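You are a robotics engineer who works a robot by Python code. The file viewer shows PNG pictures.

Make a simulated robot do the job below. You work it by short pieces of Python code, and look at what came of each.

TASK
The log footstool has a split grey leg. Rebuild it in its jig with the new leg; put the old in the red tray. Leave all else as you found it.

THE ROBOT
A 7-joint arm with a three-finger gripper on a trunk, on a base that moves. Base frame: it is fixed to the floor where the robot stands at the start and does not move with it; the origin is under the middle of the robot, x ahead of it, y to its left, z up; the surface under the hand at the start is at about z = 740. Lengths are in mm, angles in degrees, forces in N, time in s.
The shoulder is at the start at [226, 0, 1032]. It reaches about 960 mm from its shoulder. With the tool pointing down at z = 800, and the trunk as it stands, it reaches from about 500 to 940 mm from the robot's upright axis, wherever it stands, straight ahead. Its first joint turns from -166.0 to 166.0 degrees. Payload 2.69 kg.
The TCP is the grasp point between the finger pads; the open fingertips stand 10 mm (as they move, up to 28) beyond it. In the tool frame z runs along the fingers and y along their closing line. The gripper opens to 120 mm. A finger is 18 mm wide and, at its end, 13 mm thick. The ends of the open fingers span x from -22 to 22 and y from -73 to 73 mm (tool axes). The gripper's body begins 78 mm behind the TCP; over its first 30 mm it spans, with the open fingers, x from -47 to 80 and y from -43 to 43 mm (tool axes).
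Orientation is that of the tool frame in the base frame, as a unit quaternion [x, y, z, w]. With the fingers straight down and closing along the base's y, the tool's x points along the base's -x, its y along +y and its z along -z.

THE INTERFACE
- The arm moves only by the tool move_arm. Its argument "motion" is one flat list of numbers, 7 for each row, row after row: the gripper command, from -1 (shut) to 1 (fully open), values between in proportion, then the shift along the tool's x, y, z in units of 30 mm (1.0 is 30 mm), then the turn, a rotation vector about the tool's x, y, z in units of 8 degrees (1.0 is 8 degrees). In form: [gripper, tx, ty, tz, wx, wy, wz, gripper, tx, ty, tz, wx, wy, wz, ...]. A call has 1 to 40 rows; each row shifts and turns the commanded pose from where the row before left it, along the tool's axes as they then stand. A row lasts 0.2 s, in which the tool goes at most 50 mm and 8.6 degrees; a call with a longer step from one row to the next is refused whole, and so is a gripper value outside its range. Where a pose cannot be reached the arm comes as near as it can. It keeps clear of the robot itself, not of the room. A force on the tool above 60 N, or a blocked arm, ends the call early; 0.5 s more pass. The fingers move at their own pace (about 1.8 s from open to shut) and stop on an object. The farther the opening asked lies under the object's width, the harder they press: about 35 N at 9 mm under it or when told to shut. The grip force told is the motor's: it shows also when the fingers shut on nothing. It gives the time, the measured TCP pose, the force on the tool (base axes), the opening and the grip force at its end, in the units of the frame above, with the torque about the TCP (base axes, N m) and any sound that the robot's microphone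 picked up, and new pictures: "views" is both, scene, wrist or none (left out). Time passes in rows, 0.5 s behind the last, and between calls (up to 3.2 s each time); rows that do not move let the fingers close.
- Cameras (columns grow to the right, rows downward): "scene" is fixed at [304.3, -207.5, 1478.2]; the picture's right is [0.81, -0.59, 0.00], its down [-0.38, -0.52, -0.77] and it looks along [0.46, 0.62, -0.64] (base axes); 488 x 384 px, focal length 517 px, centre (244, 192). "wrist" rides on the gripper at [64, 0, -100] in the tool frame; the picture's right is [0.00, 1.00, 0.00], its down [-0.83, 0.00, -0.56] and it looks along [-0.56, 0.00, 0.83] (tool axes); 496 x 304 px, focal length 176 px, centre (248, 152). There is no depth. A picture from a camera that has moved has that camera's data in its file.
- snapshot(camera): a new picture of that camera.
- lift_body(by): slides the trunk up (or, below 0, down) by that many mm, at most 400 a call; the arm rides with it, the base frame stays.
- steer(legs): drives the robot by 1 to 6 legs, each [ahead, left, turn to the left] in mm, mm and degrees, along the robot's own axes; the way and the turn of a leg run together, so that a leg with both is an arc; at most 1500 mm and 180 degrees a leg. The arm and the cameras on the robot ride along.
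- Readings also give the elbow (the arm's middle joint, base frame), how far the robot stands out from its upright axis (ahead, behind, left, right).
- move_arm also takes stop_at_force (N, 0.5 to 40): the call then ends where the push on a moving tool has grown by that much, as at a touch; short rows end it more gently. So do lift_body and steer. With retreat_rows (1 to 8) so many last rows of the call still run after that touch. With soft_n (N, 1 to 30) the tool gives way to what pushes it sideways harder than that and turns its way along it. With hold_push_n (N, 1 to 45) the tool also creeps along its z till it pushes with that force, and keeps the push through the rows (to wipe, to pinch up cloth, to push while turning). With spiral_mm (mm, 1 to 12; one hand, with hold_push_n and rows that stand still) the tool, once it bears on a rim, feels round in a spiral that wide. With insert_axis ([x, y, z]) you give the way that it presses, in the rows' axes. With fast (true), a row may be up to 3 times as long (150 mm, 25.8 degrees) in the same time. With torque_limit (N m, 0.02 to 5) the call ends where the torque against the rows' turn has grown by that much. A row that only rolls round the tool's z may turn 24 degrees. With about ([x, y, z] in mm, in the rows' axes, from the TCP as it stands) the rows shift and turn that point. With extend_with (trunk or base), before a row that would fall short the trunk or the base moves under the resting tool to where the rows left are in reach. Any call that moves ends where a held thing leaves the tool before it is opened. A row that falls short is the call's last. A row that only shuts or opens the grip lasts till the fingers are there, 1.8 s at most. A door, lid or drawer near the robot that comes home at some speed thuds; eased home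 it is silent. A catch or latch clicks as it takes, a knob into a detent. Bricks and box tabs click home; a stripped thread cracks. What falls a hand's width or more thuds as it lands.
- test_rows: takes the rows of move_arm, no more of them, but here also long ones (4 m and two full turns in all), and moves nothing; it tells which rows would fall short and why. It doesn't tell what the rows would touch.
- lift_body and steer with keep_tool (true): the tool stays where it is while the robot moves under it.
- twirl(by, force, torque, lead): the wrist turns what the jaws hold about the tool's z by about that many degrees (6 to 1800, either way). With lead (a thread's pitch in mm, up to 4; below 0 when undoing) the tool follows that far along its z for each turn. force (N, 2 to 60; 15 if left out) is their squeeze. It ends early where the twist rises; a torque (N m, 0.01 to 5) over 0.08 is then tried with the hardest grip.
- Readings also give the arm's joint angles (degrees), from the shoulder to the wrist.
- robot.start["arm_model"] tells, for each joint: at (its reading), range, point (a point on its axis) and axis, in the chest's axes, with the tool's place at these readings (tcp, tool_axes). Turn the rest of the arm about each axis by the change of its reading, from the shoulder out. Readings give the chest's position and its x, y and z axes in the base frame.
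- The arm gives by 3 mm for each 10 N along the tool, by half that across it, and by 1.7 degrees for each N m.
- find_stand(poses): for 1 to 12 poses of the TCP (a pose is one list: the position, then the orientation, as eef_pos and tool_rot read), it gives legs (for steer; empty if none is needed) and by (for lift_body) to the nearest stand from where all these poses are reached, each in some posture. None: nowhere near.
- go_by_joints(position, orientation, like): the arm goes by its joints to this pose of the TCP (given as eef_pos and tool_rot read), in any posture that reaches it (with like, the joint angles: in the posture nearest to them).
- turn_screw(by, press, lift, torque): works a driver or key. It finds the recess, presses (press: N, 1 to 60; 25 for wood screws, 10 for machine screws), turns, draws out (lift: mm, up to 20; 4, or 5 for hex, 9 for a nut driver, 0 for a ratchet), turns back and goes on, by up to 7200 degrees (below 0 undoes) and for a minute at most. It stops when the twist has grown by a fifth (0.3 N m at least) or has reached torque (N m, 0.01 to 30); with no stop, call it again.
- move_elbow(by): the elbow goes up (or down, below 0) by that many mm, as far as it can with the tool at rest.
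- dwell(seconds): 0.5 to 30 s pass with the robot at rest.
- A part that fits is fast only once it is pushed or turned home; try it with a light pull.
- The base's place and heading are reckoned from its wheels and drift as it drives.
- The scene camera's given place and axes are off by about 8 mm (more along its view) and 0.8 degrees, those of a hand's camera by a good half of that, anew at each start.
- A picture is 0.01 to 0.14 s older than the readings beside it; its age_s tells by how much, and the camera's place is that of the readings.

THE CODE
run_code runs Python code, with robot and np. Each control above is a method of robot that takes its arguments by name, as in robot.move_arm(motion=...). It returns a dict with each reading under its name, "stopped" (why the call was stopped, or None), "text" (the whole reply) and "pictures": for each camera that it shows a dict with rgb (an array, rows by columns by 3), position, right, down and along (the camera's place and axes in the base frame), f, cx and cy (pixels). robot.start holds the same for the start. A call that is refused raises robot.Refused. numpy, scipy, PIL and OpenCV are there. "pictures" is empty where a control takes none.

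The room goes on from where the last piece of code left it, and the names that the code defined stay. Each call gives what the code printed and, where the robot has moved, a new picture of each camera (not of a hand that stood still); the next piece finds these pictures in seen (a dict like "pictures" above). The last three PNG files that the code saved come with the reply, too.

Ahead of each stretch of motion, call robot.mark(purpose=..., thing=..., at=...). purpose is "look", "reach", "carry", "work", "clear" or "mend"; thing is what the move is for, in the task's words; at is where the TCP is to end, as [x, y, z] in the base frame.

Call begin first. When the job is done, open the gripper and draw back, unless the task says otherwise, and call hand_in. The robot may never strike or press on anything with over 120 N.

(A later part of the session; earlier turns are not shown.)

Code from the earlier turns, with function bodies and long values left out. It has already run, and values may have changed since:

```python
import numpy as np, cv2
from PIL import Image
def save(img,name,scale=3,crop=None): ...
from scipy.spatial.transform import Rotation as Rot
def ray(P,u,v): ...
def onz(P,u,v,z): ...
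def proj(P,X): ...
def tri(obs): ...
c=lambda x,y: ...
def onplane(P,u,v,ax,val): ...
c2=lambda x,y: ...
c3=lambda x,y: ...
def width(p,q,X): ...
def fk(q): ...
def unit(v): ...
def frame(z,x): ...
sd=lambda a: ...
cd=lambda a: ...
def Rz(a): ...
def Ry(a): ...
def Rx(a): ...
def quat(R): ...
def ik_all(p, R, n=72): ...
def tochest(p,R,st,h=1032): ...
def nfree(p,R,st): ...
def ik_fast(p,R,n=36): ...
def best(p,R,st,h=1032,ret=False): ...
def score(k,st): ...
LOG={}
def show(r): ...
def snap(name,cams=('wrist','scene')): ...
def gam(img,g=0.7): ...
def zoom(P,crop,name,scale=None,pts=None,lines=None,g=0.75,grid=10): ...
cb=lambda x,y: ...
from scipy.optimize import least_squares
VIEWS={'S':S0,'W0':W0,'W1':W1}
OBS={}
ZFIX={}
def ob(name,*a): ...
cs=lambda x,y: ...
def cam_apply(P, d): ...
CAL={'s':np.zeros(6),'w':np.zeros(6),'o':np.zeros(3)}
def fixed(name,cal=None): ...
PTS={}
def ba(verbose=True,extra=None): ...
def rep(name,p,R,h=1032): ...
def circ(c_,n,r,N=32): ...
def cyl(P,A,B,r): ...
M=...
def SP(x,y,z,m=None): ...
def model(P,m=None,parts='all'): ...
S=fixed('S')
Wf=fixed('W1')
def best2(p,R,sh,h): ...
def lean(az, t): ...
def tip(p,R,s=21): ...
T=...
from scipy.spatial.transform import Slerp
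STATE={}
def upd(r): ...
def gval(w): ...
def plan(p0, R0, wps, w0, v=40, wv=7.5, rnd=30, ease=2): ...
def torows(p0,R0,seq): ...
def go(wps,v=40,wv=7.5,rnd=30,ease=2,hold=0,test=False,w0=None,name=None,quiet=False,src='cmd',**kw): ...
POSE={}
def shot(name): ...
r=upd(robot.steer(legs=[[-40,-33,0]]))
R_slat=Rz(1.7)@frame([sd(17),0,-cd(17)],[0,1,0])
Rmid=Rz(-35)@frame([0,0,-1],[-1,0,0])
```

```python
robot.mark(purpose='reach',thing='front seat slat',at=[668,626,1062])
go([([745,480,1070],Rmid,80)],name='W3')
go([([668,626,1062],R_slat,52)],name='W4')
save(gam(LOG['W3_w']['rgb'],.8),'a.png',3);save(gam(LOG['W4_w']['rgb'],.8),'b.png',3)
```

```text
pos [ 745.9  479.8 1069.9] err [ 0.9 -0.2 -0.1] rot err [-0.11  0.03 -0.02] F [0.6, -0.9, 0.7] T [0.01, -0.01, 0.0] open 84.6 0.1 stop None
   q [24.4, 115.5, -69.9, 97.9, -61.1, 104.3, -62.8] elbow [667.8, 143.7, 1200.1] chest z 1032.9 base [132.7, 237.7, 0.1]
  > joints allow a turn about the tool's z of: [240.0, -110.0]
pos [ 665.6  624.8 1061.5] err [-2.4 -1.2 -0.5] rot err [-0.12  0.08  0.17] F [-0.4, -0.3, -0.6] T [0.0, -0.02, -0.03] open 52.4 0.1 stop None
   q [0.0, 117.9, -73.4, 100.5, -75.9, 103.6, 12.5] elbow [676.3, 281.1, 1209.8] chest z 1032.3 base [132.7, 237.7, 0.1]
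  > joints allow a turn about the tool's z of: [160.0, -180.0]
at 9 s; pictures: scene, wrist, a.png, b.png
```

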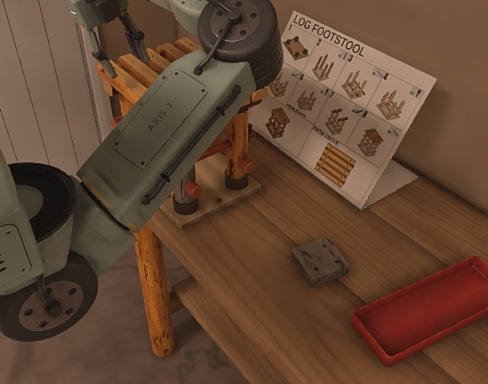

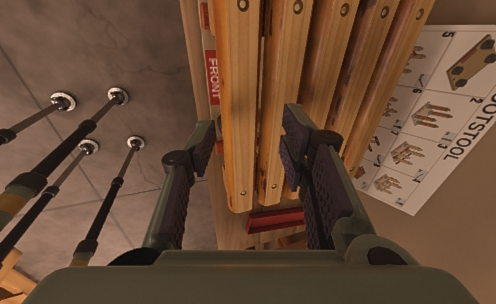

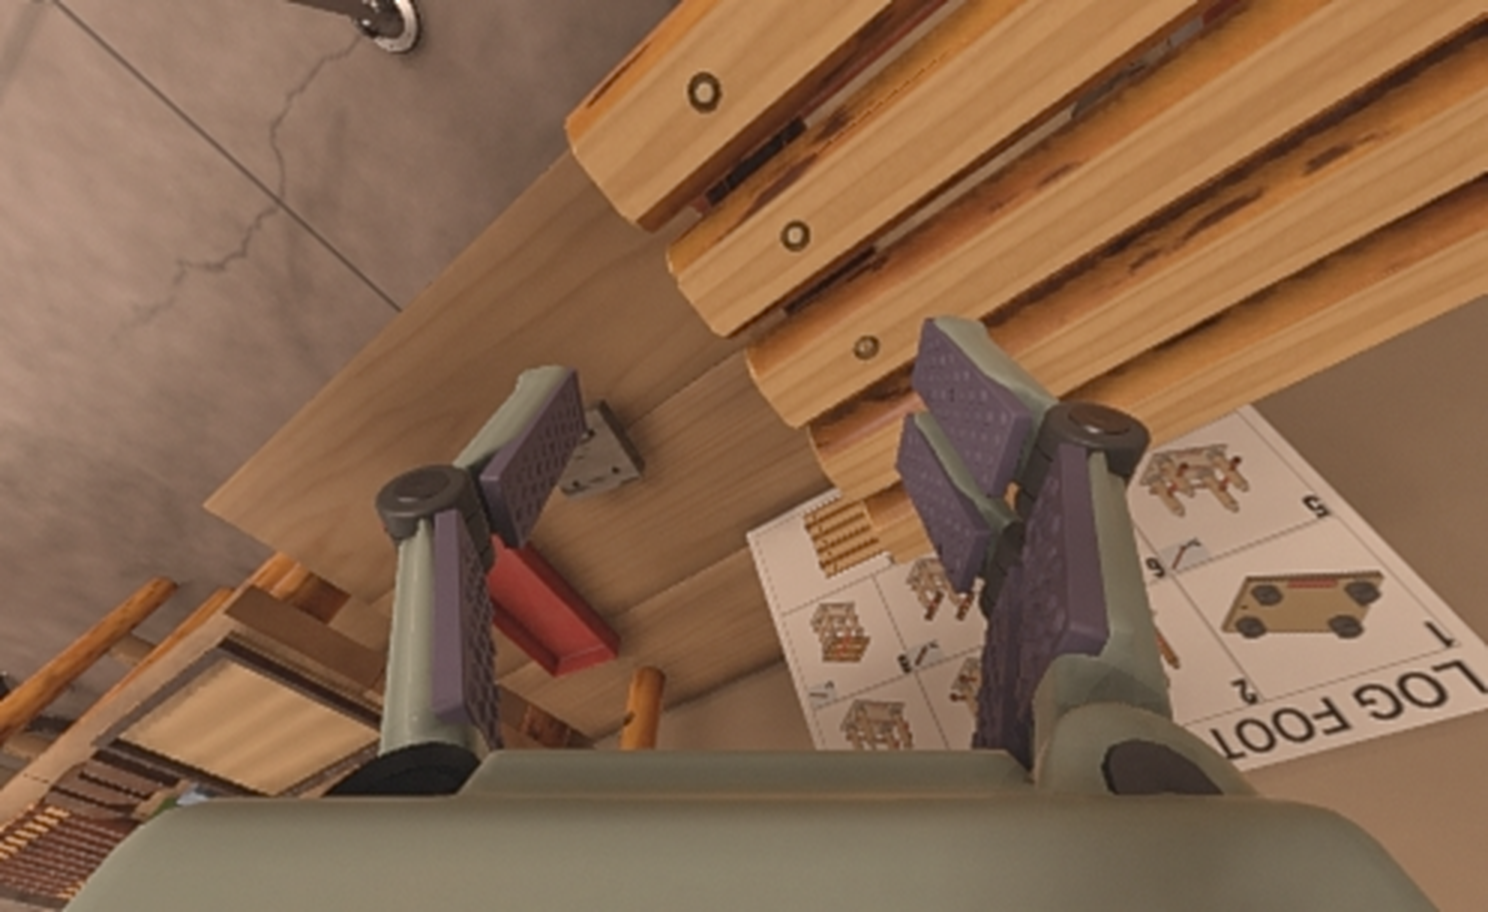

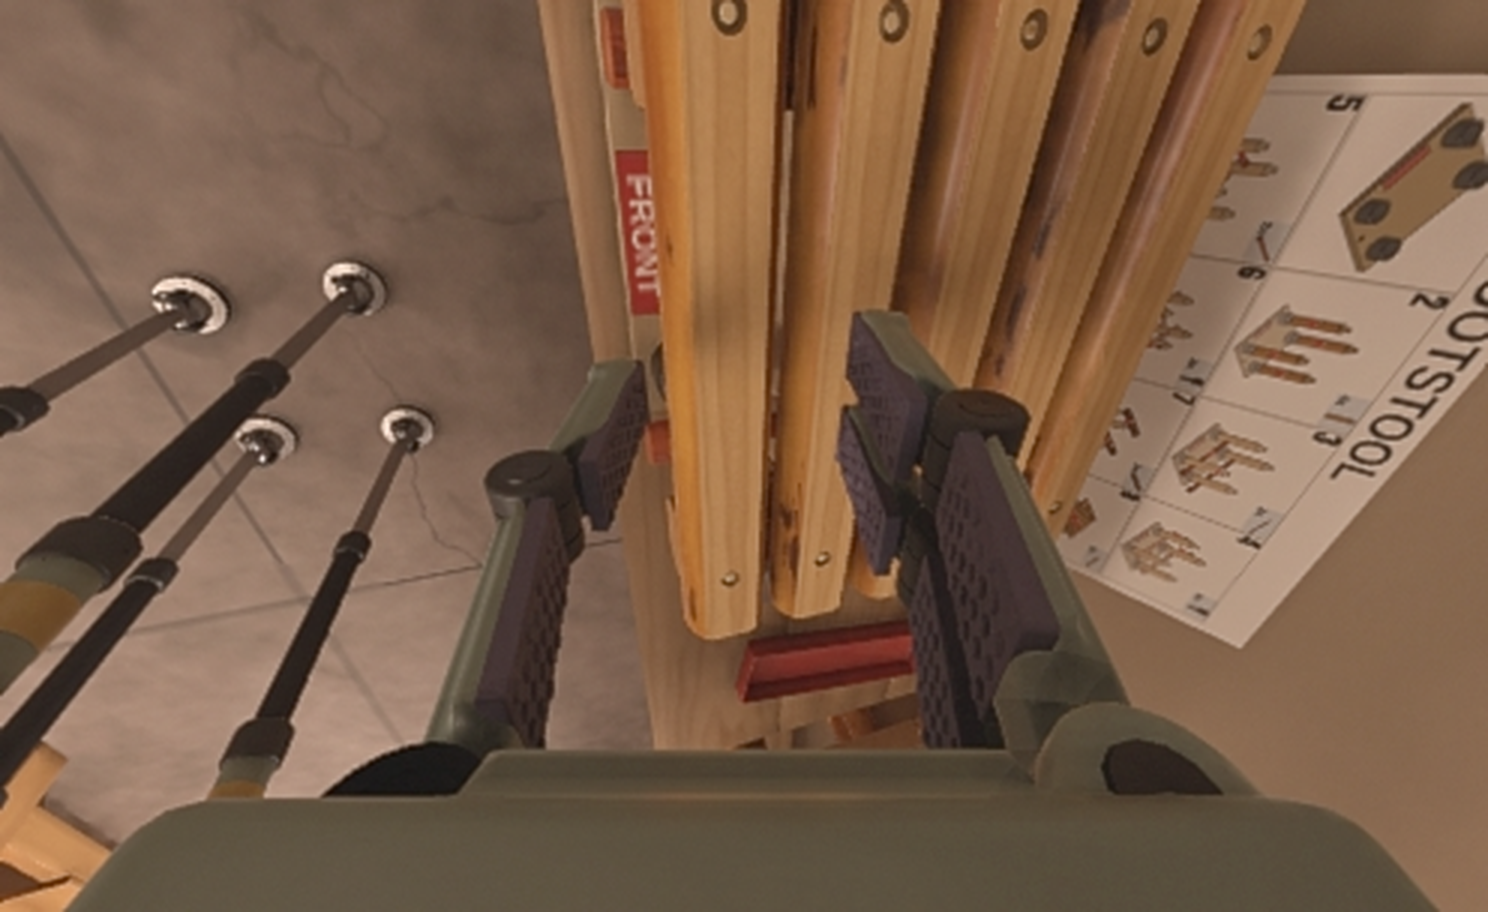

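```python
def tiles(items,name,half=9,scale=12,cols=6,g=0.8):
    ims=[]
    for lab,P,u,v in items:
        img=gam(P['rgb'],g).astype(np.float32);n=2*half*scale
        xs=(u-half+(np.arange(n)+.5)/scale-.5).astype(np.float32);ys=(v-half+(np.arange(n)+.5)/scale-.5).astype(np.float32)
        t=np.clip(cv2.remap(img,*np.meshgrid(xs,ys),cv2.INTER_CUBIC,borderMode=cv2.BORDER_CONSTANT),0,255).astype(np.uint8)
        cv2.drawMarker(t,(n//2,n//2),(0,255,255),cv2.MARKER_CROSS,14,1);cv2.putText(t,lab,(2,12),0,.45,(255,255,255),1);cv2.rectangle(t,(0,0),(n-1,n-1),(0,0,0),1);ims.append(t)
    while len(ims)%cols: ims.append(np.zeros_like(ims[0]))
    Image.fromarray(np.vstack([np.hstack(ims[i:i+cols]) for i in range(0,len(ims),cols)])).save(name)
def blob(P,u,v,r=4.0,sign=-1):
    g_=P['rgb'].astype(float).mean(2)
    for it in range(4):
        y,x=np.mgrid[max(0,int(v-r-3)):min(g_.shape[0],int(v+r+4)),max(0,int(u-r-3)):min(g_.shape[1],int(u+r+4))];d=np.hypot(x+.5-u,y+.5-v);a=g_[y,x]
        bg=np.median(a[(d>r)&(d<r+2)]);w=np.clip(sign*(a-bg)-0.04*bg,0,None)*(d<=r)
        if w.sum()==0: break
        u,v=(w*(x+.5)).sum()/w.sum(),(w*(y+.5)).sum()/w.sum()
    return u,v
W2,W3,W4=VIEWS['W2'],VIEWS['W3'],VIEWS['W4']
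cand=[('R1','W3',704/3,92/3),('R2','W3',795/3,236/3),('R3','W3',866/3,347/3),('R1','W4',730/3,578/3),('R2','W4',822/3,558/3),('R5','W4',1055/3,507/3),
('L1','W4',729/3,13/3),('L2','W4',893/3,21/3),('L3','W4',1033/3,29/3),('L4','W4',1153/3,36/3),('L5','W4',1259/3,42/3)]
cand+=[('R%d'%(i+1),'S',*c(*p)) for i,p in enumerate([(487,517),(618,470),(745,424),(866,379),(978,337)])]+[('L%d'%(i+1),'S',*c(*p)) for i,p in enumerate([(171,260),(291,222),(410,187),(524,154),(635,121)])]
tiles([(n+v,VIEWS[v],u,w) for n,v,u,w in cand],'a.png')
for p in [(188,303),(352,288),(266,440),(407,428)]: print('foot',onz(W4,p[0]/3,p[1]/3,0))
print(onz(W3,388/3,22/3,0))
zoom(W4,(150,90,350,200),'b.png')
zoom(W2,(250,0,496,190),'c.png')
```

```text
foot [-18.2  373.64   0.  ]
foot [235.64 387.31   0.  ]
foot [-13.57  91.45   0.  ]
foot [241.45  84.91   0.  ]
[249.55  80.26   0.  ]
b.png crop (150, 90, 350, 200) scale 6
c.png crop (250, 0, 496, 190) scale 5
at 9 s; pictures: a.png, b.png, c.png
```

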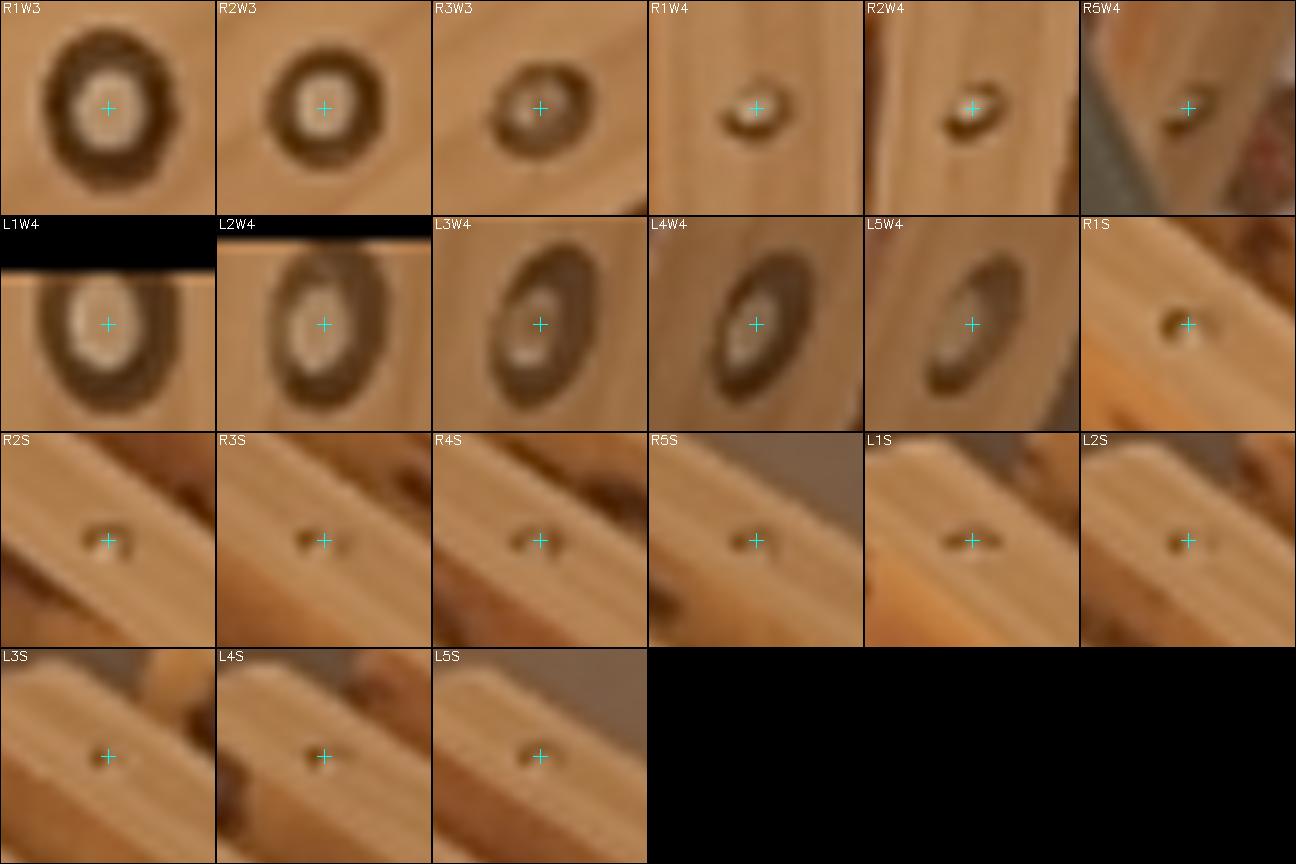

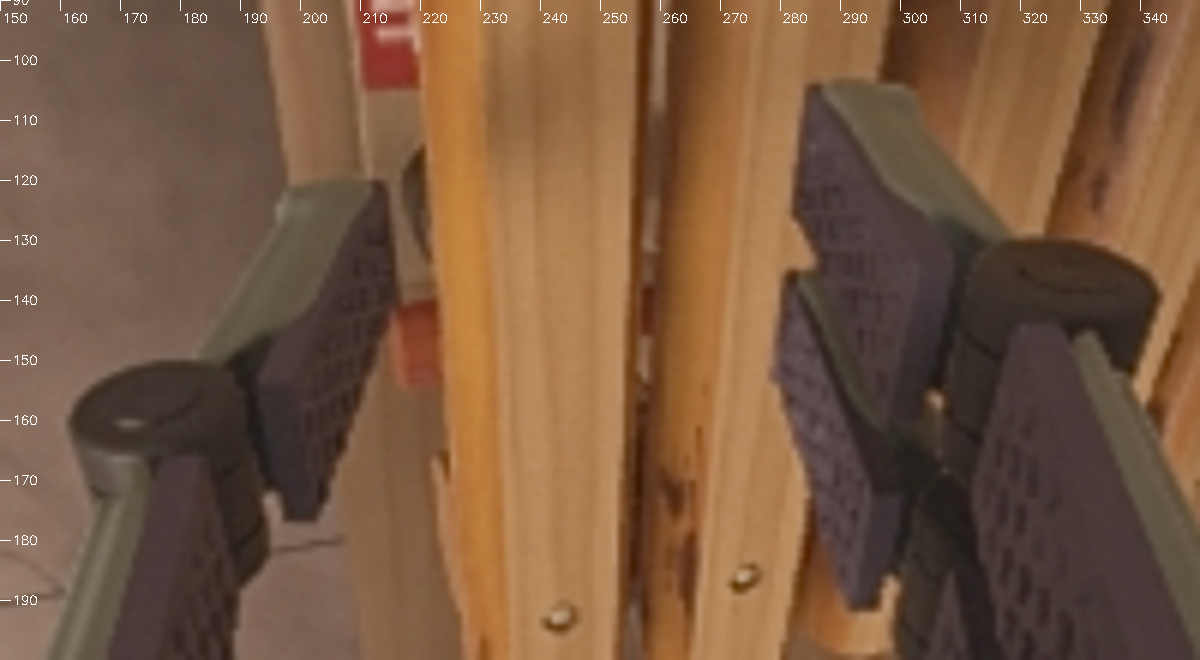

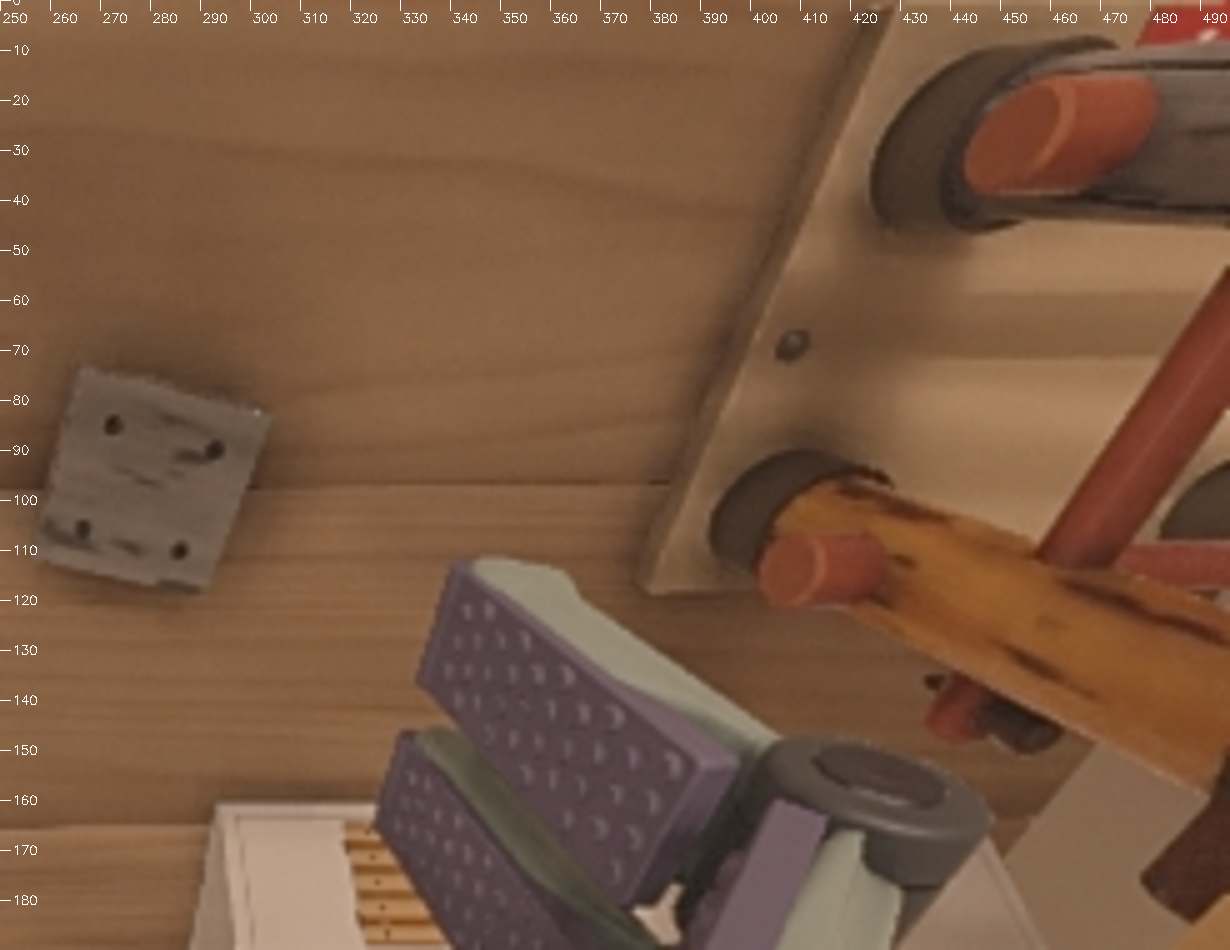

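```python
off={('R1','W3'):(2,2),('R2','W3'):(3,0),('R3','W3'):(2,3),('R1','W4'):(1,3),('R2','W4'):(2,4),('R5','W4'):(1,3),('L1','W4'):(3,-4),('L2','W4'):(5,1),('L3','W4'):(4,2),('L4','W4'):(6,4),('L5','W4'):(3,2)}
for n,v,u,w in cand:
    d=off.get((n,v),(0,3));ob(n,(v,u+d[0]/12,w+d[1]/12))
cw2=lambda x,y:(250+x/5,y/5)
for n,p in [('ha',(112,425)),('hb',(215,450)),('hc',(82,528)),('hd',(179,551))]: ob(n,('W2',*blob(W2,*cw2(*p),r=2.6)))
ob('screw',('W2',*cw2(792,345)));ob('headBR',('W2',*cw2(791,570)));ob('pintip',('W2',*cw2(929,681)));ob('jigBR',('W2',*cw2(653,592)));ob('sheetFR',('W2',*cw2(217,804)),('W3',747/3,534/3))
ob('sheetTL',('S',*cs(323,63)));ob('sheetTR',('S',*cs(1182,473)),('W4',1241/3,649/3));del OBS['sheetTL']
ob('sheetFL',('W3',1249/3,404/3),('W1',1328/3,449/3));del OBS['sheetFL']
ob('tableFR',('W3',204/3,505/3),('W0',629/3,211/3));ZFIX['tableFR']=(739,2)
# fingertip corners: (opening, x, side, u, v)
FT=[(119.9,9,-1,162.5,131),(119.9,-9,-1,167.7,150.7),(119.9,22,1,340.7,112.3),(119.9,4,1,333.3,136.3),(119.9,-4,1,330,146.5),(119.9,-22,1,325,164),
    (52.4,9,-1,213.5,120.3),(52.4,22,1,284.5,104),(52.4,4,1,282,125.7),(52.4,-4,1,280.7,135),(52.4,-22,1,279,153.3),
    (84.6,9,-1,577/3,371/3),(84.6,22,1,926/3,318/3),(84.6,4,1,912/3,381/3),(84.6,-4,1,906/3,413/3),(84.6,-22,1,896/3,470/3)]
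def toolcam(name):
    p,R,_=POSE[name];P=VIEWS[name];Q=dict(P);Q['position']=R.T@(P['position']-p)
    for k in('right','down','along'):Q[k]=R.T@P[k]
    return Q
for n in('W2','W3','W4'): print(n,[toolcam(n)[k] for k in('position','right','down','along')])
TC=toolcam('W4')
for f_ in FT: print(f_[:3],onplane(TC,f_[3],f_[4],0,f_[1]))
```

```text
W2 [array([ 63.7 ,   0.58, -99.6 ]), array([0.01, 1.  , 0.  ]), array([-0.83,  0.01, -0.56]), array([-0.56,  0.  ,  0.83])]
W3 [array([ 64.8 ,  -0.34, -99.54]), array([ 0.01,  1.  , -0.  ]), array([-0.83,  0.  , -0.56]), array([-0.56,  0.01,  0.83])]
W4 [array([ 66.25,   1.48, -99.92]), array([0., 1., 0.]), array([-0.83,  0.  , -0.56]), array([-0.56,  0.  ,  0.83])]
(119.9, 9, -1) [  9.   -59.21  12.23]
(119.9, -9, -1) [ -9.   -60.74  14.07]
(119.9, 22, 1) [22.   65.28 15.52]
(119.9, 4, 1) [ 4.   64.58 14.2 ]
(119.9, -4, 1) [-4.  63.7 12.8]
(119.9, -22, 1) [-22.    64.98  14.5 ]
(52.4, 9, -1) [  9.   -26.03  31.2 ]
(52.4, 22, 1) [22.   29.6  32.55]
(52.4, 4, 1) [ 4.  29.6 32.1]
(52.4, -4, 1) [-4.   29.19 30.91]
(52.4, -22, 1) [-22.    29.45  29.98]
(84.6, 9, -1) [  9.   -41.28  24.71]
(84.6, 22, 1) [22.   46.89 28.16]
(84.6, 4, 1) [ 4.   47.08 29.77]
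(84.6, -4, 1) [-4.   45.98 26.4 ]
(84.6, -22, 1) [-22.    45.81  24.84]
at 9 s; pictures: none, as the robot has not moved
```

```python
NOM=dict(position=np.array([64.,0,-100]),right=np.array([0,1.,0]),down=np.array([-cd(33.8),0,-sd(33.8)]),along=np.array([-sd(33.8),0,cd(33.8)]),f=175.6,cx=248.,cy=152.)
for n in('W2','W3','W4'): print(np.degrees(np.arctan2(-toolcam(n)['along'][0],toolcam(n)['along'][2])))
VD={}  # per view correction
def fixed(name,cal=None,vd=None):
    cal=cal or CAL;vd=VD if vd is None else vd;P=VIEWS[name] if isinstance(name,str) else name
    if P['f']>400: return cam_apply(P,cal['s'])
    Q=cam_apply(P,cal['w'])
    if isinstance(name,str) and name in vd:
        d=vd[name];R=Rot.from_rotvec(np.radians(d[3:])).as_matrix();Q['position']=Q['position']+d[:3]
        for k in('right','down','along'):Q[k]=R@Q[k]
    return Q
VSIG={'W0':[4,4,1,.15,.15,.3],'W1':[2.5,2.5,1,.15,.15,.2]}
def ba(verbose=True,extra=None):
    names=list(OBS);vs=sorted({v for n in names for v,_,_ in OBS[n]}-{'S'})
    X0=[tri([(fixed(v),u,w) for v,u,w in OBS[n]])[0] if len(OBS[n])>1 else onz(fixed(OBS[n][0][0]),*OBS[n][0][1:],ZFIX[n][0]) for n in names]
    k0=16+6*len(vs)
    def f(x,det=False):
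        cal={'s':x[:6],'w':x[6:12]};vd=dict(zip(vs,x[16:k0].reshape(-1,6)));C={v:fixed(v,cal,vd) for v in vs+['S']};r=[];D={}
        X=dict(zip(names,x[k0:].reshape(-1,3)))
        for n in names:
            e=[proj(C[v],X[n])-[u,w] for v,u,w in OBS[n]]
            if det: D[n]=[(o[0],np.round(a,1).tolist()) for o,a in zip(OBS[n],e)]
            r+=list(np.ravel(e)/0.35)
            if n in ZFIX: r.append((X[n][2]-ZFIX[n][0])/ZFIX[n][1])
        r+=list(x[:6]/[7,7,12,.7,.7,.7])+list(x[6:12]/[3,3,4,.4,.4,.4])
        for v in vs: r+=list(vd[v]/VSIG.get(v,[.7,.7,.5,.12,.12,.12]))
        TCm=cam_apply(NOM,cal['w']);zt={119.9:x[12],84.6:x[13],52.4:x[14]};fe=[]
        for w,xx,s_,u,v in FT: fe.append(proj(TCm,[xx,s_*(w/2+x[15]),zt[w]])-[u,v])
        r+=list(np.ravel(fe)/0.7)+[(x[12]-10)/.5,x[15]/.7]
        if det: D['ft']=np.round(fe,1).tolist()
        pg=[X[n][2] for n in names if n[0] in 'LR' and len(n)==2];r+=list((np.array(pg)-np.mean(pg))/.4)
        if extra: r+=list(extra(cal,X))
        return D if det else np.array(r)
    s=least_squares(f,np.r_[CAL['s'],CAL['w'],10,21,27,0,np.ravel([VD.get(v,np.zeros(6)) for v in vs]),np.ravel(X0)],loss='soft_l1',f_scale=2,x_scale='jac',max_nfev=25)
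    x=s.x;CAL.update({'s':x[:6],'w':x[6:12]});VD.update(zip(vs,x[16:k0].reshape(-1,6)));D=f(x,True)
    for n,X in zip(names,x[k0:].reshape(-1,3)):
        PTS[n]=X
        if verbose: print(n,X,D[n])
    sig=np.sqrt(np.diag(np.linalg.pinv(s.jac.T@s.jac)))[:16]
    print(CAL['s'],CAL['w'],'tips',x[12:16],'sig',sig);print(D['ft']);print(VD)
ba()
```

```text
33.82938519427337
33.765434262101486
33.78982944584483
Traceback (most recent call last):
  File "code19", line 42, in <module>
    ba()
    ~~^^
  File "code19", line 16, in ba
    X0=[tri([(fixed(v),u,w) for v,u,w in OBS[n]])[0] if len(OBS[n])>1 else onz(fixed(OBS[n][0][0]),*OBS[n][0][1:],ZFIX[n][0]) for n in names]
                                                                                                                  ~~~~^^^
KeyError: 'R4'
at 9 s; pictures: none, as the robot has not moved
```

```python
del OBS['R4']
ba()
```

```text
ha [807.43 217.61 762.85] [('S', [-0.1, -0.0]), ('W1', [0.1, -0.0]), ('W2', [-0.1, 0.1])]
hb [817.19 260.77 762.2 ] [('S', [0.0, 0.0]), ('W1', [-0.0, -0.1]), ('W2', [0.1, 0.1])]
hc [850.84 208.13 763.52] [('S', [0.2, -0.0]), ('W1', [0.1, 0.1]), ('W2', [0.1, -0.3])]
hd [860.04 251.48 762.91] [('S', [0.0, -0.0]), ('W1', [0.1, -0.0]), ('W2', [-0.0, -0.0])]
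jigBR [879.6  472.63 755.95] [('S', [-0.4, -0.5]), ('W1', [-0.3, 0.2]), ('W2', [-0.1, -0.3])]
screw [776.1  483.51 756.26] [('S', [0.2, 0.3]), ('W1', [0.0, 0.1]), ('W0', [0.1, 0.1]), ('W2', [0.1, -0.1])]
headBR [842.77 465.63 824.83] [('S', [0.0, 0.1]), ('W1', [-0.1, -0.1]), ('W0', [-0.0, -0.0]), ('W2', [0.2, 0.2])]
pintip [874.45 512.03 851.38] [('S', [-0.0, 0.1]), ('W1', [0.1, -0.1]), ('W2', [-0.1, 0.1])]
nlhole [1128.37   35.96  811.78] [('W0', [0.0, -0.1]), ('W1', [-0.0, 0.1])]
sheetFR [1014.95  295.75  740.71] [('S', [-0.0, -0.1]), ('W1', [-0.0, -0.4]), ('W2', [-0.2, 0.1]), ('W3', [0.2, 0.1])]
sheetBR [1206.71  298.17  741.95] [('S', [0.1, 0.1]), ('W1', [0.1, 0.1]), ('W0', [-0.0, -0.1])]
R1 [684.41 509.43 992.98] [('W3', [0.0, 0.0]), ('W4', [-0.0, 0.1]), ('S', [-0.1, -0.0])]
R2 [730.64 510.36 992.97] [('W3', [-0.0, 0.0]), ('W4', [-0.1, -0.0]), ('S', [0.0, -0.2])]
R3 [776.92 511.18 992.97] [('W3', [-0.0, 0.1]), ('S', [-0.1, -0.1])]
R5 [869.35 513.78 993.04] [('W4', [0.0, 0.0]), ('S', [-0.0, 0.1])]
L1 [680.9  711.18 993.  ] [('W4', [0.1, 0.0]), ('S', [-0.2, 0.0])]
L2 [727.   712.22 993.18] [('W4', [-0.1, -0.1]), ('S', [0.3, 0.1])]
L3 [773.19 713.14 993.14] [('W4', [-0.1, -0.0]), ('S', [0.2, 0.1])]
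L4 [819.42 713.97 993.09] [('W4', [-0.1, -0.0]), ('S', [0.1, -0.1])]
L5 [865.92 715.04 992.96] [('W4', [0.0, 0.0]), ('S', [-0.1, -0.0])]
sheetTR [1165.07  297.05 1002.75] [('S', [-0.0, 0.1]), ('W4', [0.1, 0.0])]
tableFR [ 654.   -151.74  738.12] [('W3', [-0.2, -0.1]), ('W0', [0.0, 0.2])]
[ 4.1  -5.14 11.32 -0.24  0.97 -0.46] [ 0.2  -0.2  -0.8  -0.01 -0.24  0.15] tips [ 9.94 22.17 26.89  0.55] sig [3.24 3.38 2.84 0.17 0.18 0.13 0.39 0.53 0.91 0.16 0.14 0.13 0.49 0.82 0.88 0.34]
[[-0.5, -0.6], [0.9, 1.1], [-0.2, -0.3], [-0.1, -0.1], [0.3, -0.8], [-0.5, 1.0], [0.6, 0.1], [0.1, -0.2], [0.1, 0.3], [0.4, -0.0], [0.0, -0.2], [-0.5, -0.6], [-0.4, -0.2], [-0.1, 1.6], [0.2, 0.0], [0.0, -0.5]]
{'W0': array([ 6.56,  5.67, -0.21,  0.04,  0.06,  0.34]), 'W1': array([-0.22, -1.05, -0.66, -0.12, -0.02, -0.02]), 'W2': array([-0.12, -0.11,  0.09,  0.02,  0.05, -0.05]), 'W3': array([ 0.33, -0.19,  0.12, -0.04, -0.04, -0.08]), 'W4': array([-0.42,  0.21,  0.  , -0.04, -0.01,  0.03])}
at 9 s; pictures: none, as the robot has not moved
```

```python
M.update(cx=775.1,cy=612.3,yaw=1.17,a=67.3,b=100.9,zj=756,zl=825,zu=864,zt=946,pin=32,pr=8,ph=21,tip=47,zs=993)
SL=dict(R=20.6,zc=17.5,h=20,L=143.5,p=46.25)
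def slat_lines(i):
    x0=(i-2)*SL['p'];R_=SL['R'];zc=M['zs']-SL['zc'];a1=np.degrees(np.arcsin(SL['zc']/R_));a0=-np.degrees(np.arcsin((SL['h']-SL['zc'])/R_))
    t=np.linspace(a0,a1,9);pr=[(R_*cd(a),R_*sd(a)) for a in t];pr=pr+[(-a,b) for a,b in pr[::-1]];pr.append(pr[0])
    L=[np.array([SP(x0+a,s*SL['L'],zc+b) for a,b in pr]) for s in(-1,1)]
    for k in (8,9): L.append(np.array([SP(x0+pr[k][0],y,zc+pr[k][1]) for y in np.linspace(-SL['L'],-60,3)]))
    return L
SLL=sum([slat_lines(i) for i in range(5)],[])
zoom(fixed('S'),(160,80,280,145),'a.png',lines=SLL)
zoom(fixed('W3'),(180,20,320,170),'b.png',lines=SLL)
zoom(fixed('W2'),(380,0,496,190),'c.png',lines=model(fixed('W2')))
```

```text
a.png crop (160, 80, 280, 145) scale 10
b.png crop (180, 20, 320, 170) scale 6
c.png crop (380, 0, 496, 190) scale 5
at 9 s; pictures: a.png, b.png, c.png
```

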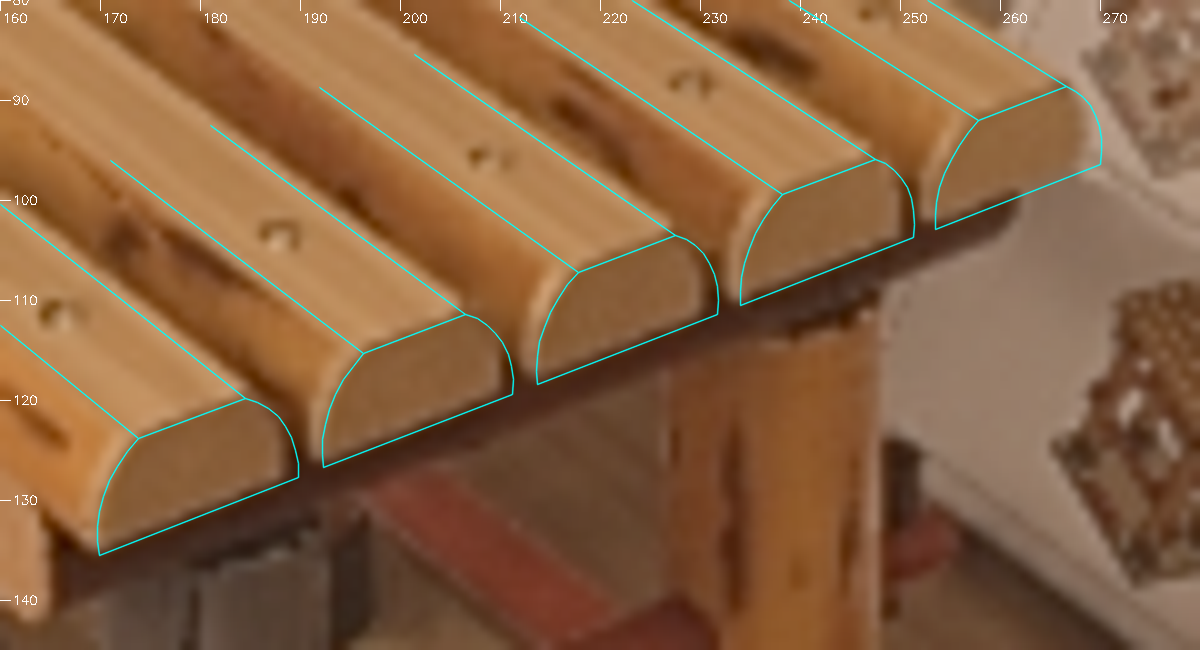

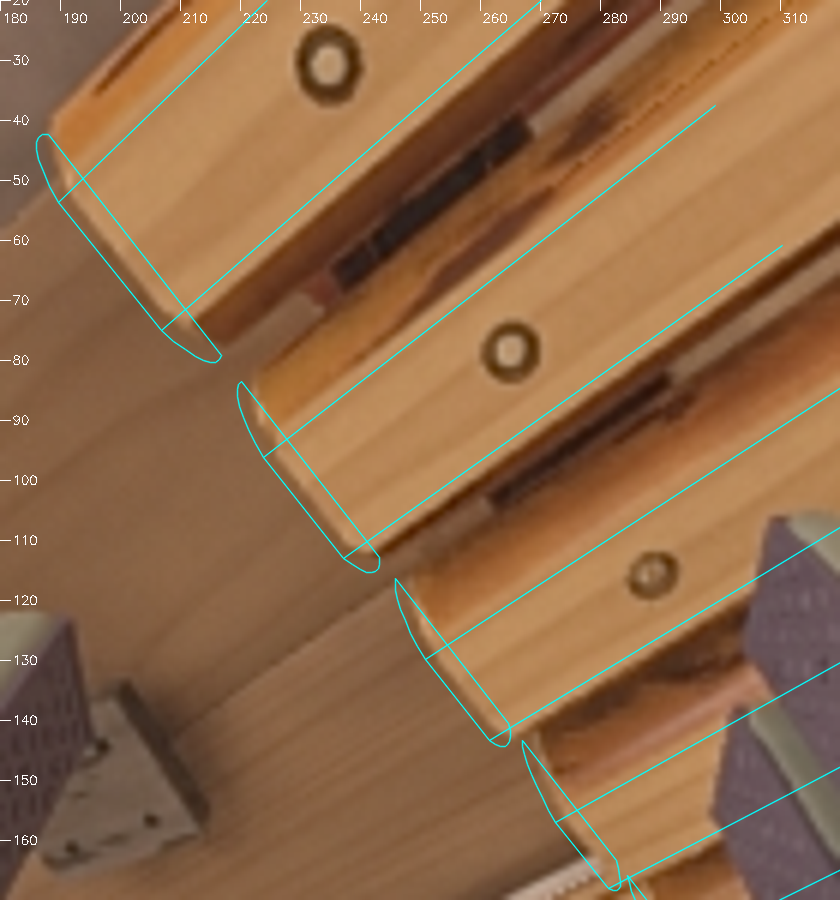

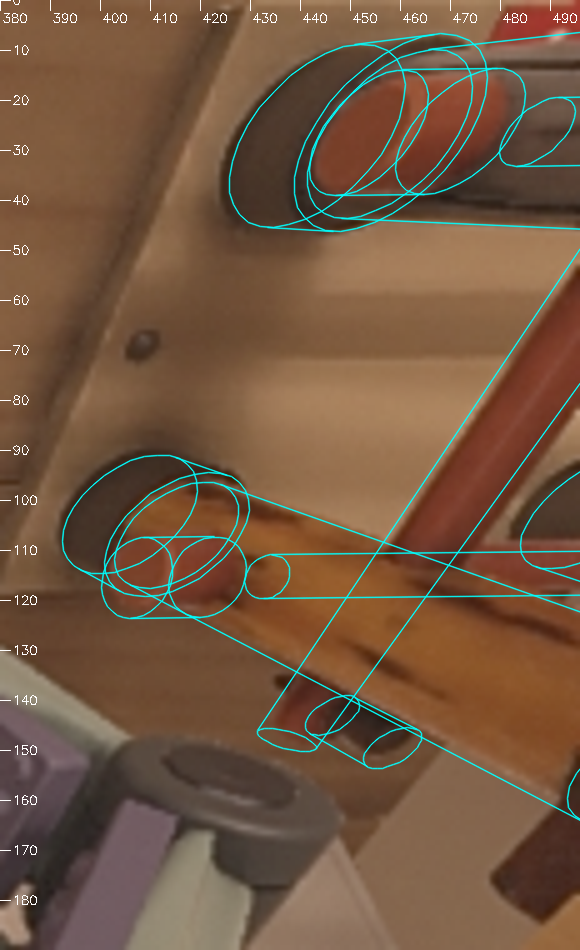

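```python
SL.update(R=20.3,L=141.5)
TH=14
R_slat=Rz(M['yaw'])@frame([sd(TH),0,-cd(TH)],[0,1,0])
def slat_c(i): return SP((i-2)*SL['p'],0,M['zs']-SL['zc'])
def slat_tcp(C,zz): return C+R_slat[:,2]*(zz-27.5)
robot.mark(purpose='reach',thing='front seat slat',at=slat_tcp(slat_c(0),-5.3).tolist())
go([(slat_tcp(slat_c(0),-22),R_slat,45)],v=25,name='s0a',hold=1)
SLL=sum([slat_lines(i) for i in range(5)],[])
zoom(fixed('s0a'),(170,60,340,240),'a.png',lines=SLL,pts=[PTS['R1'],PTS['R2']])
```

```text
pos [ 669.   610.3 1022.8] err [-1.65  0.13 -0.73] rot err [-0.07 -0.22  0.05] F [0.1, -0.3, 0.3] T [0.01, 0.03, 0.0] open 45.4 0.0 stop None
   q [3.2, 114.4, -74.7, 105.1, -76.1, 100.9, 13.9] elbow [687.2, 264.7, 1188.8] chest z 1032.2 base [132.7, 237.7, 0.1]
  > joints allow a turn about the tool's z of: [160.0, -180.0]
a.png crop (170, 60, 340, 240) scale 5
at 10 s; pictures: scene, wrist, a.png
```

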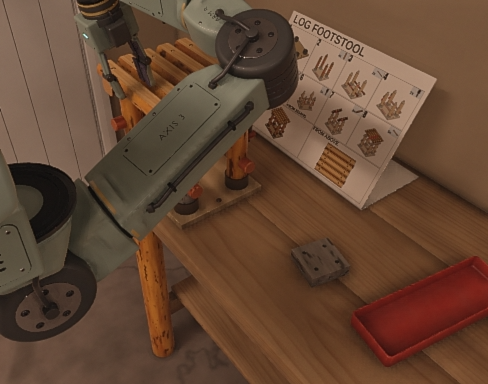

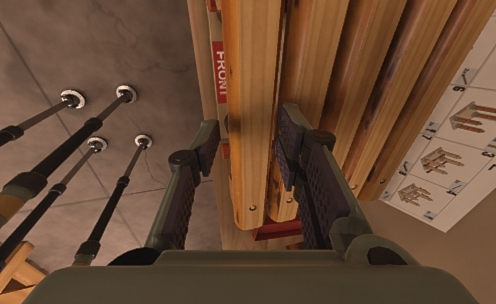

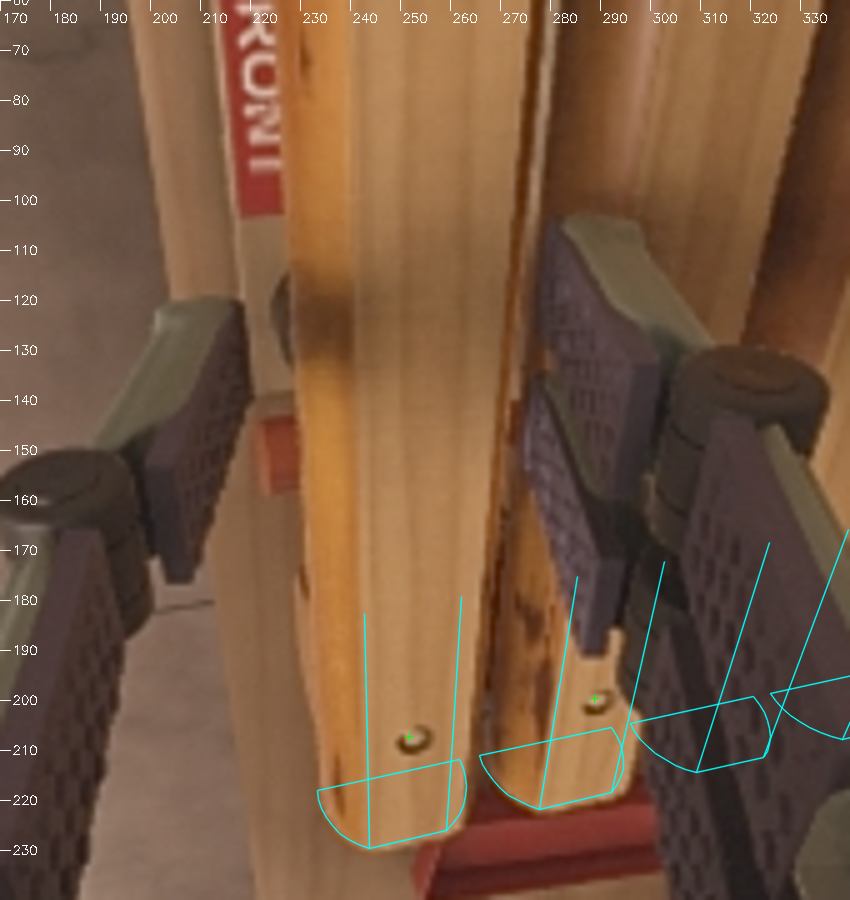

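```python
def cam_at(p,R,img=None):
    T=cam_apply(NOM,CAL['w']);Q=dict(T);Q['position']=p+R@T['position']
    for k in('right','down','along'):Q[k]=R@T[k]
    Q['rgb']=img;return Q
def pose_from_cam(name):
    P=VIEWS[name];Mw=np.stack([P['right'],P['down'],P['along']],1);Mn=np.stack([NOM['right'],NOM['down'],NOM['along']],1)
    R=Rot.from_matrix(Mw@Mn.T).as_matrix();return P['position']-R@NOM['position'],R
def fk_now(r=None):
    r=r or STATE['r'];p,R,_,_=fk(np.array(r['joint angles']));C=np.array(r['chest axes']).T
    return np.array(r['chest position'])+C@p,C@R
def locate(name,obs,sig=(2,2,1),rs=0.12):
    pc,Rc=pose_from_cam(name);pm,Rm,_=POSE[name];p0=(pc+pm)/2;R0=Rot.from_matrix([Rc,Rm]).mean().as_matrix()
    def f(x):
        C=cam_at(p0+x[:3],Rot.from_rotvec(np.radians(x[3:])).as_matrix()@R0)
        return np.r_[np.ravel([proj(C,X)-[u,v] for X,u,v in obs])/.3,x[:3]/sig,x[3:]/rs]
    s=least_squares(f,np.zeros(6));return p0+s.x[:3],Rot.from_rotvec(np.radians(s.x[3:])).as_matrix()@R0,s.fun[:-6]*.3
pv,Rv,res_=locate('s0a',[(PTS['R1'],170+414/5,60+740/5),(PTS['R2'],170+597/5,60+702/5)])
print('cmd',STATE['cp'],'eef',STATE['p'],'cam',pose_from_cam('s0a')[0],'fk',fk_now()[0],'vis',pv,res_)
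```

```text
cmd [ 670.65  610.17 1023.53] eef [ 669.   610.3 1022.8] cam [ 670.37  609.91 1022.77] fk [ 667.86  610.53 1022.13] vis [ 669.62  611.48 1022.75] [-0.12  0.02  0.13 -0.05]
at 10 s; pictures: none, as the robot has not moved
```

```python
BIAS=np.array([1.1,0,0.7])
go([(slat_tcp(slat_c(0),-6.5)+[0,0,0.7],)],v=5,ease=0,stop_at_force=4)
g0=slat_tcp(slat_c(0),-5.0)+BIAS
def rows_to(seq,**kw):
    r=upd(robot.move_arm(motion=torows(STATE['cp'],STATE['cR'],seq),**kw));STATE['cp'],STATE['cR'],STATE['w']=seq[-1]
    if r['stopped']: STATE['cp'],STATE['cR']=STATE['p'],STATE['R']
    print('pos',STATE['p'],'err',STATE['p']-seq[-1][0],'rot err',np.degrees(Rot.from_matrix(STATE['R']@seq[-1][1].T).as_rotvec()),'F',r['force'],'T',r['wrist_torque'],'open',r['opening'],r['grip_force'],'stop',r['stopped'])
    known=('time_s','eef_pos','tool_rot','force:','wrist_torque','opening','grip_force','joint angles','elbow','trunk travel','robot x','stands out','chest ','joints allow')
    for l in r['text'].split('\n'):
        if not l.startswith(known) and l.strip(): print('  >',l)
    return r
rows_to([(g0,R_slat,41),(g0,R_slat,28),(g0,R_slat,28)]);shot('s0g')
zoom(fixed('s0g'),(170,60,340,240),'a.png')
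```

```text
pos [ 673.   610.2 1009.8] err [-1.4  -0.04  0.61] rot err [-0.23 -0.22  0.03] F [1.1, 0.5, 1.2] T [-0.01, -0.04, 0.01] open 45.4 0.2 stop stopped in row 3: the force on the tool changed by as much as was asked; the commanded pose now lies on the row's line, as far along as the tool got
   q [3.5, 113.5, -75.9, 105.8, -77.2, 99.9, 13.9] elbow [690.1, 259.8, 1184.9] chest z 1032.2 base [132.7, 237.7, 0.1]
  > joints allow a turn about the tool's z of: [160.0, -180.0]
  > stopped in row 3: the force on the tool changed by as much as was asked; the commanded pose now lies on the row's line, as far along as the tool got
pos [ 675.8  610.1 1008.2] err [-0.06 -0.15  0.47] rot err [ 0.18 -0.14  0.08] F [-1.3, -0.2, 3.9] T [-0.04, -0.06, -0.03] open 38.7 34.8 stop None
  > mean force: [-1.29, -0.78, 4.21]
a.png crop (170, 60, 340, 240) scale 5
at 13 s; pictures: scene, wrist, a.png
```

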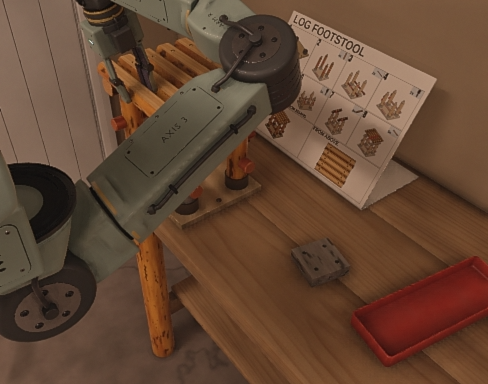

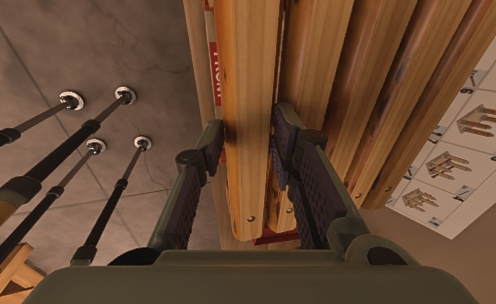

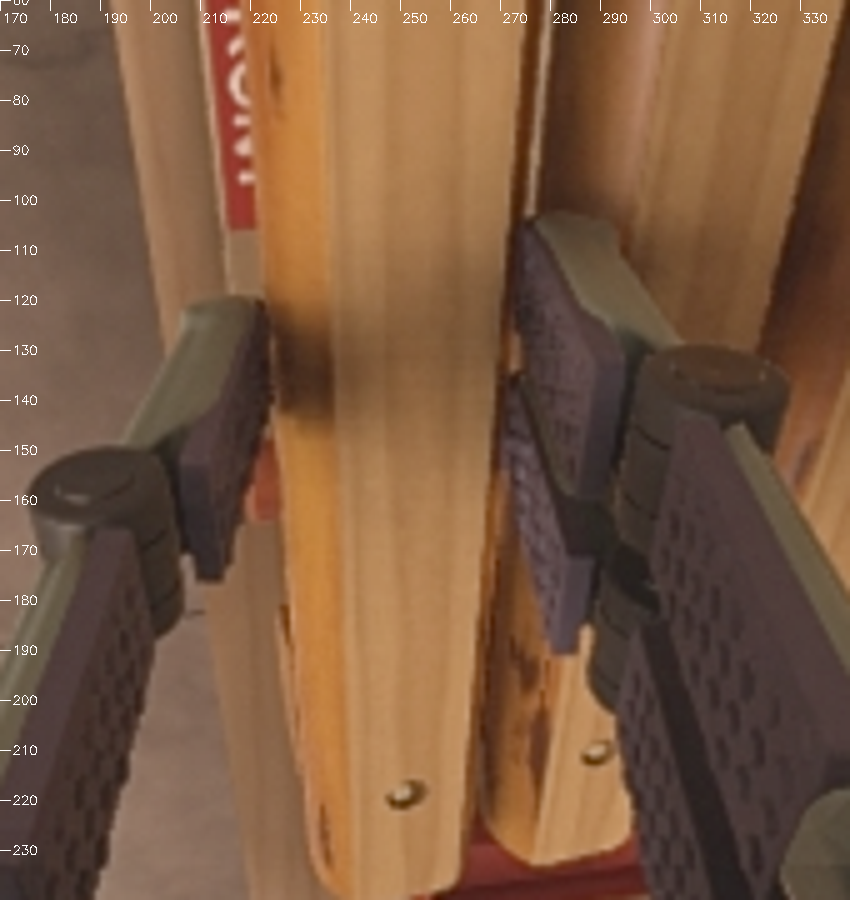

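```python
import re
KNOWN=('time_s','eef_pos','tool_rot','force:','wrist_torque','opening','grip_force','joint angles','elbow','trunk travel','robot x','stands out','chest ','joints allow')
def rows_to(seq,quiet=False,**kw):
    p0,R0=STATE['cp'],STATE['cR']
    r=upd(robot.move_arm(motion=torows(p0,R0,seq),**kw));STATE['cp'],STATE['cR'],STATE['w']=seq[-1]
    if r['stopped']:
        m=re.search(r'row (\d+)',r['stopped'])
        if m and "row's line" in r['stopped']:
            k=min(int(m.group(1)),len(seq))-1;a=seq[k-1][0] if k>0 else p0;b=seq[k][0];d=b-a
            t=(STATE['p']-a)@d/max(d@d,1e-9);STATE['cp']=a+t*d;STATE['cR']=seq[k][1];STATE['w']=seq[k][2]
        else: STATE['cp'],STATE['cR']=STATE['p'],STATE['R']
    if not quiet:
        print('pos',STATE['p'],'err',STATE['p']-seq[-1][0],'rot',np.degrees(Rot.from_matrix(STATE['R']@seq[-1][1].T).as_rotvec()),'F',r['force'],'T',r['wrist_torque'],'open',r['opening'],r['grip_force'])
    for l in r['text'].split('\n'):
        if not l.startswith(KNOWN) and l.strip(): print('  >',l)
    return r
def go(wps,v=40,wv=7.5,rnd=30,ease=2,hold=0,test=False,w0=None,name=None,quiet=False,joints=False,**kw):
    seq=plan(STATE['cp'],STATE['cR'],wps,STATE['w'] if w0 is None else w0,v,wv,rnd,ease);seq+=[seq[-1]]*hold
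    if test:
        t=robot.test_rows(motion=torows(STATE['cp'],STATE['cR'],seq[:40]));print(len(seq),t['text']);return
    while seq:
        part,seq=seq[:40],seq[40:]
        r=rows_to(part,quiet=quiet,**kw)
        if r['stopped']: break
    if joints: print('   q',r['joint angles'],'elbow',r['elbow'],'chest z',r['chest position'][2])
    if name: shot(name)
    return r
def est(name): return (pose_from_cam(name)[0]+POSE[name][0])/2
print(est('s0g'),fk_now()[0])
STATE['cp']=STATE['cp']+[1.2,0,0]
robot.mark(purpose='work',thing='front seat slat',at=(STATE['cp']+[0,0,26]).tolist())
go([(STATE['cp']+[0,0,26],)],v=5,ease=0,stop_at_force=25,hold=2,name='s0u')
print(est('s0u'),fk_now()[0])
zoom(fixed('s0u'),(170,60,340,250),'a.png')
zoom(LOG['s0u_s'],(80,10,220,150),'b.png')
```

```text
[ 676.02  611.06 1009.21] [ 674.33  610.77 1009.45]
pos [ 675.9  610.3 1032.7] err [-1.16  0.05 -1.03] rot [0.08 0.27 0.15] F [0.6, -0.4, -0.9] T [0.0, 0.04, -0.01] open 38.7 34.4
  > mean force: [-0.07, 0.23, -1.22]
[ 676.64  611.12 1033.17] [ 674.62  611.03 1032.8 ]
a.png crop (170, 60, 340, 250) scale 5
b.png crop (80, 10, 220, 150) scale 7
at 15 s; pictures: scene, wrist, a.png, b.png
```

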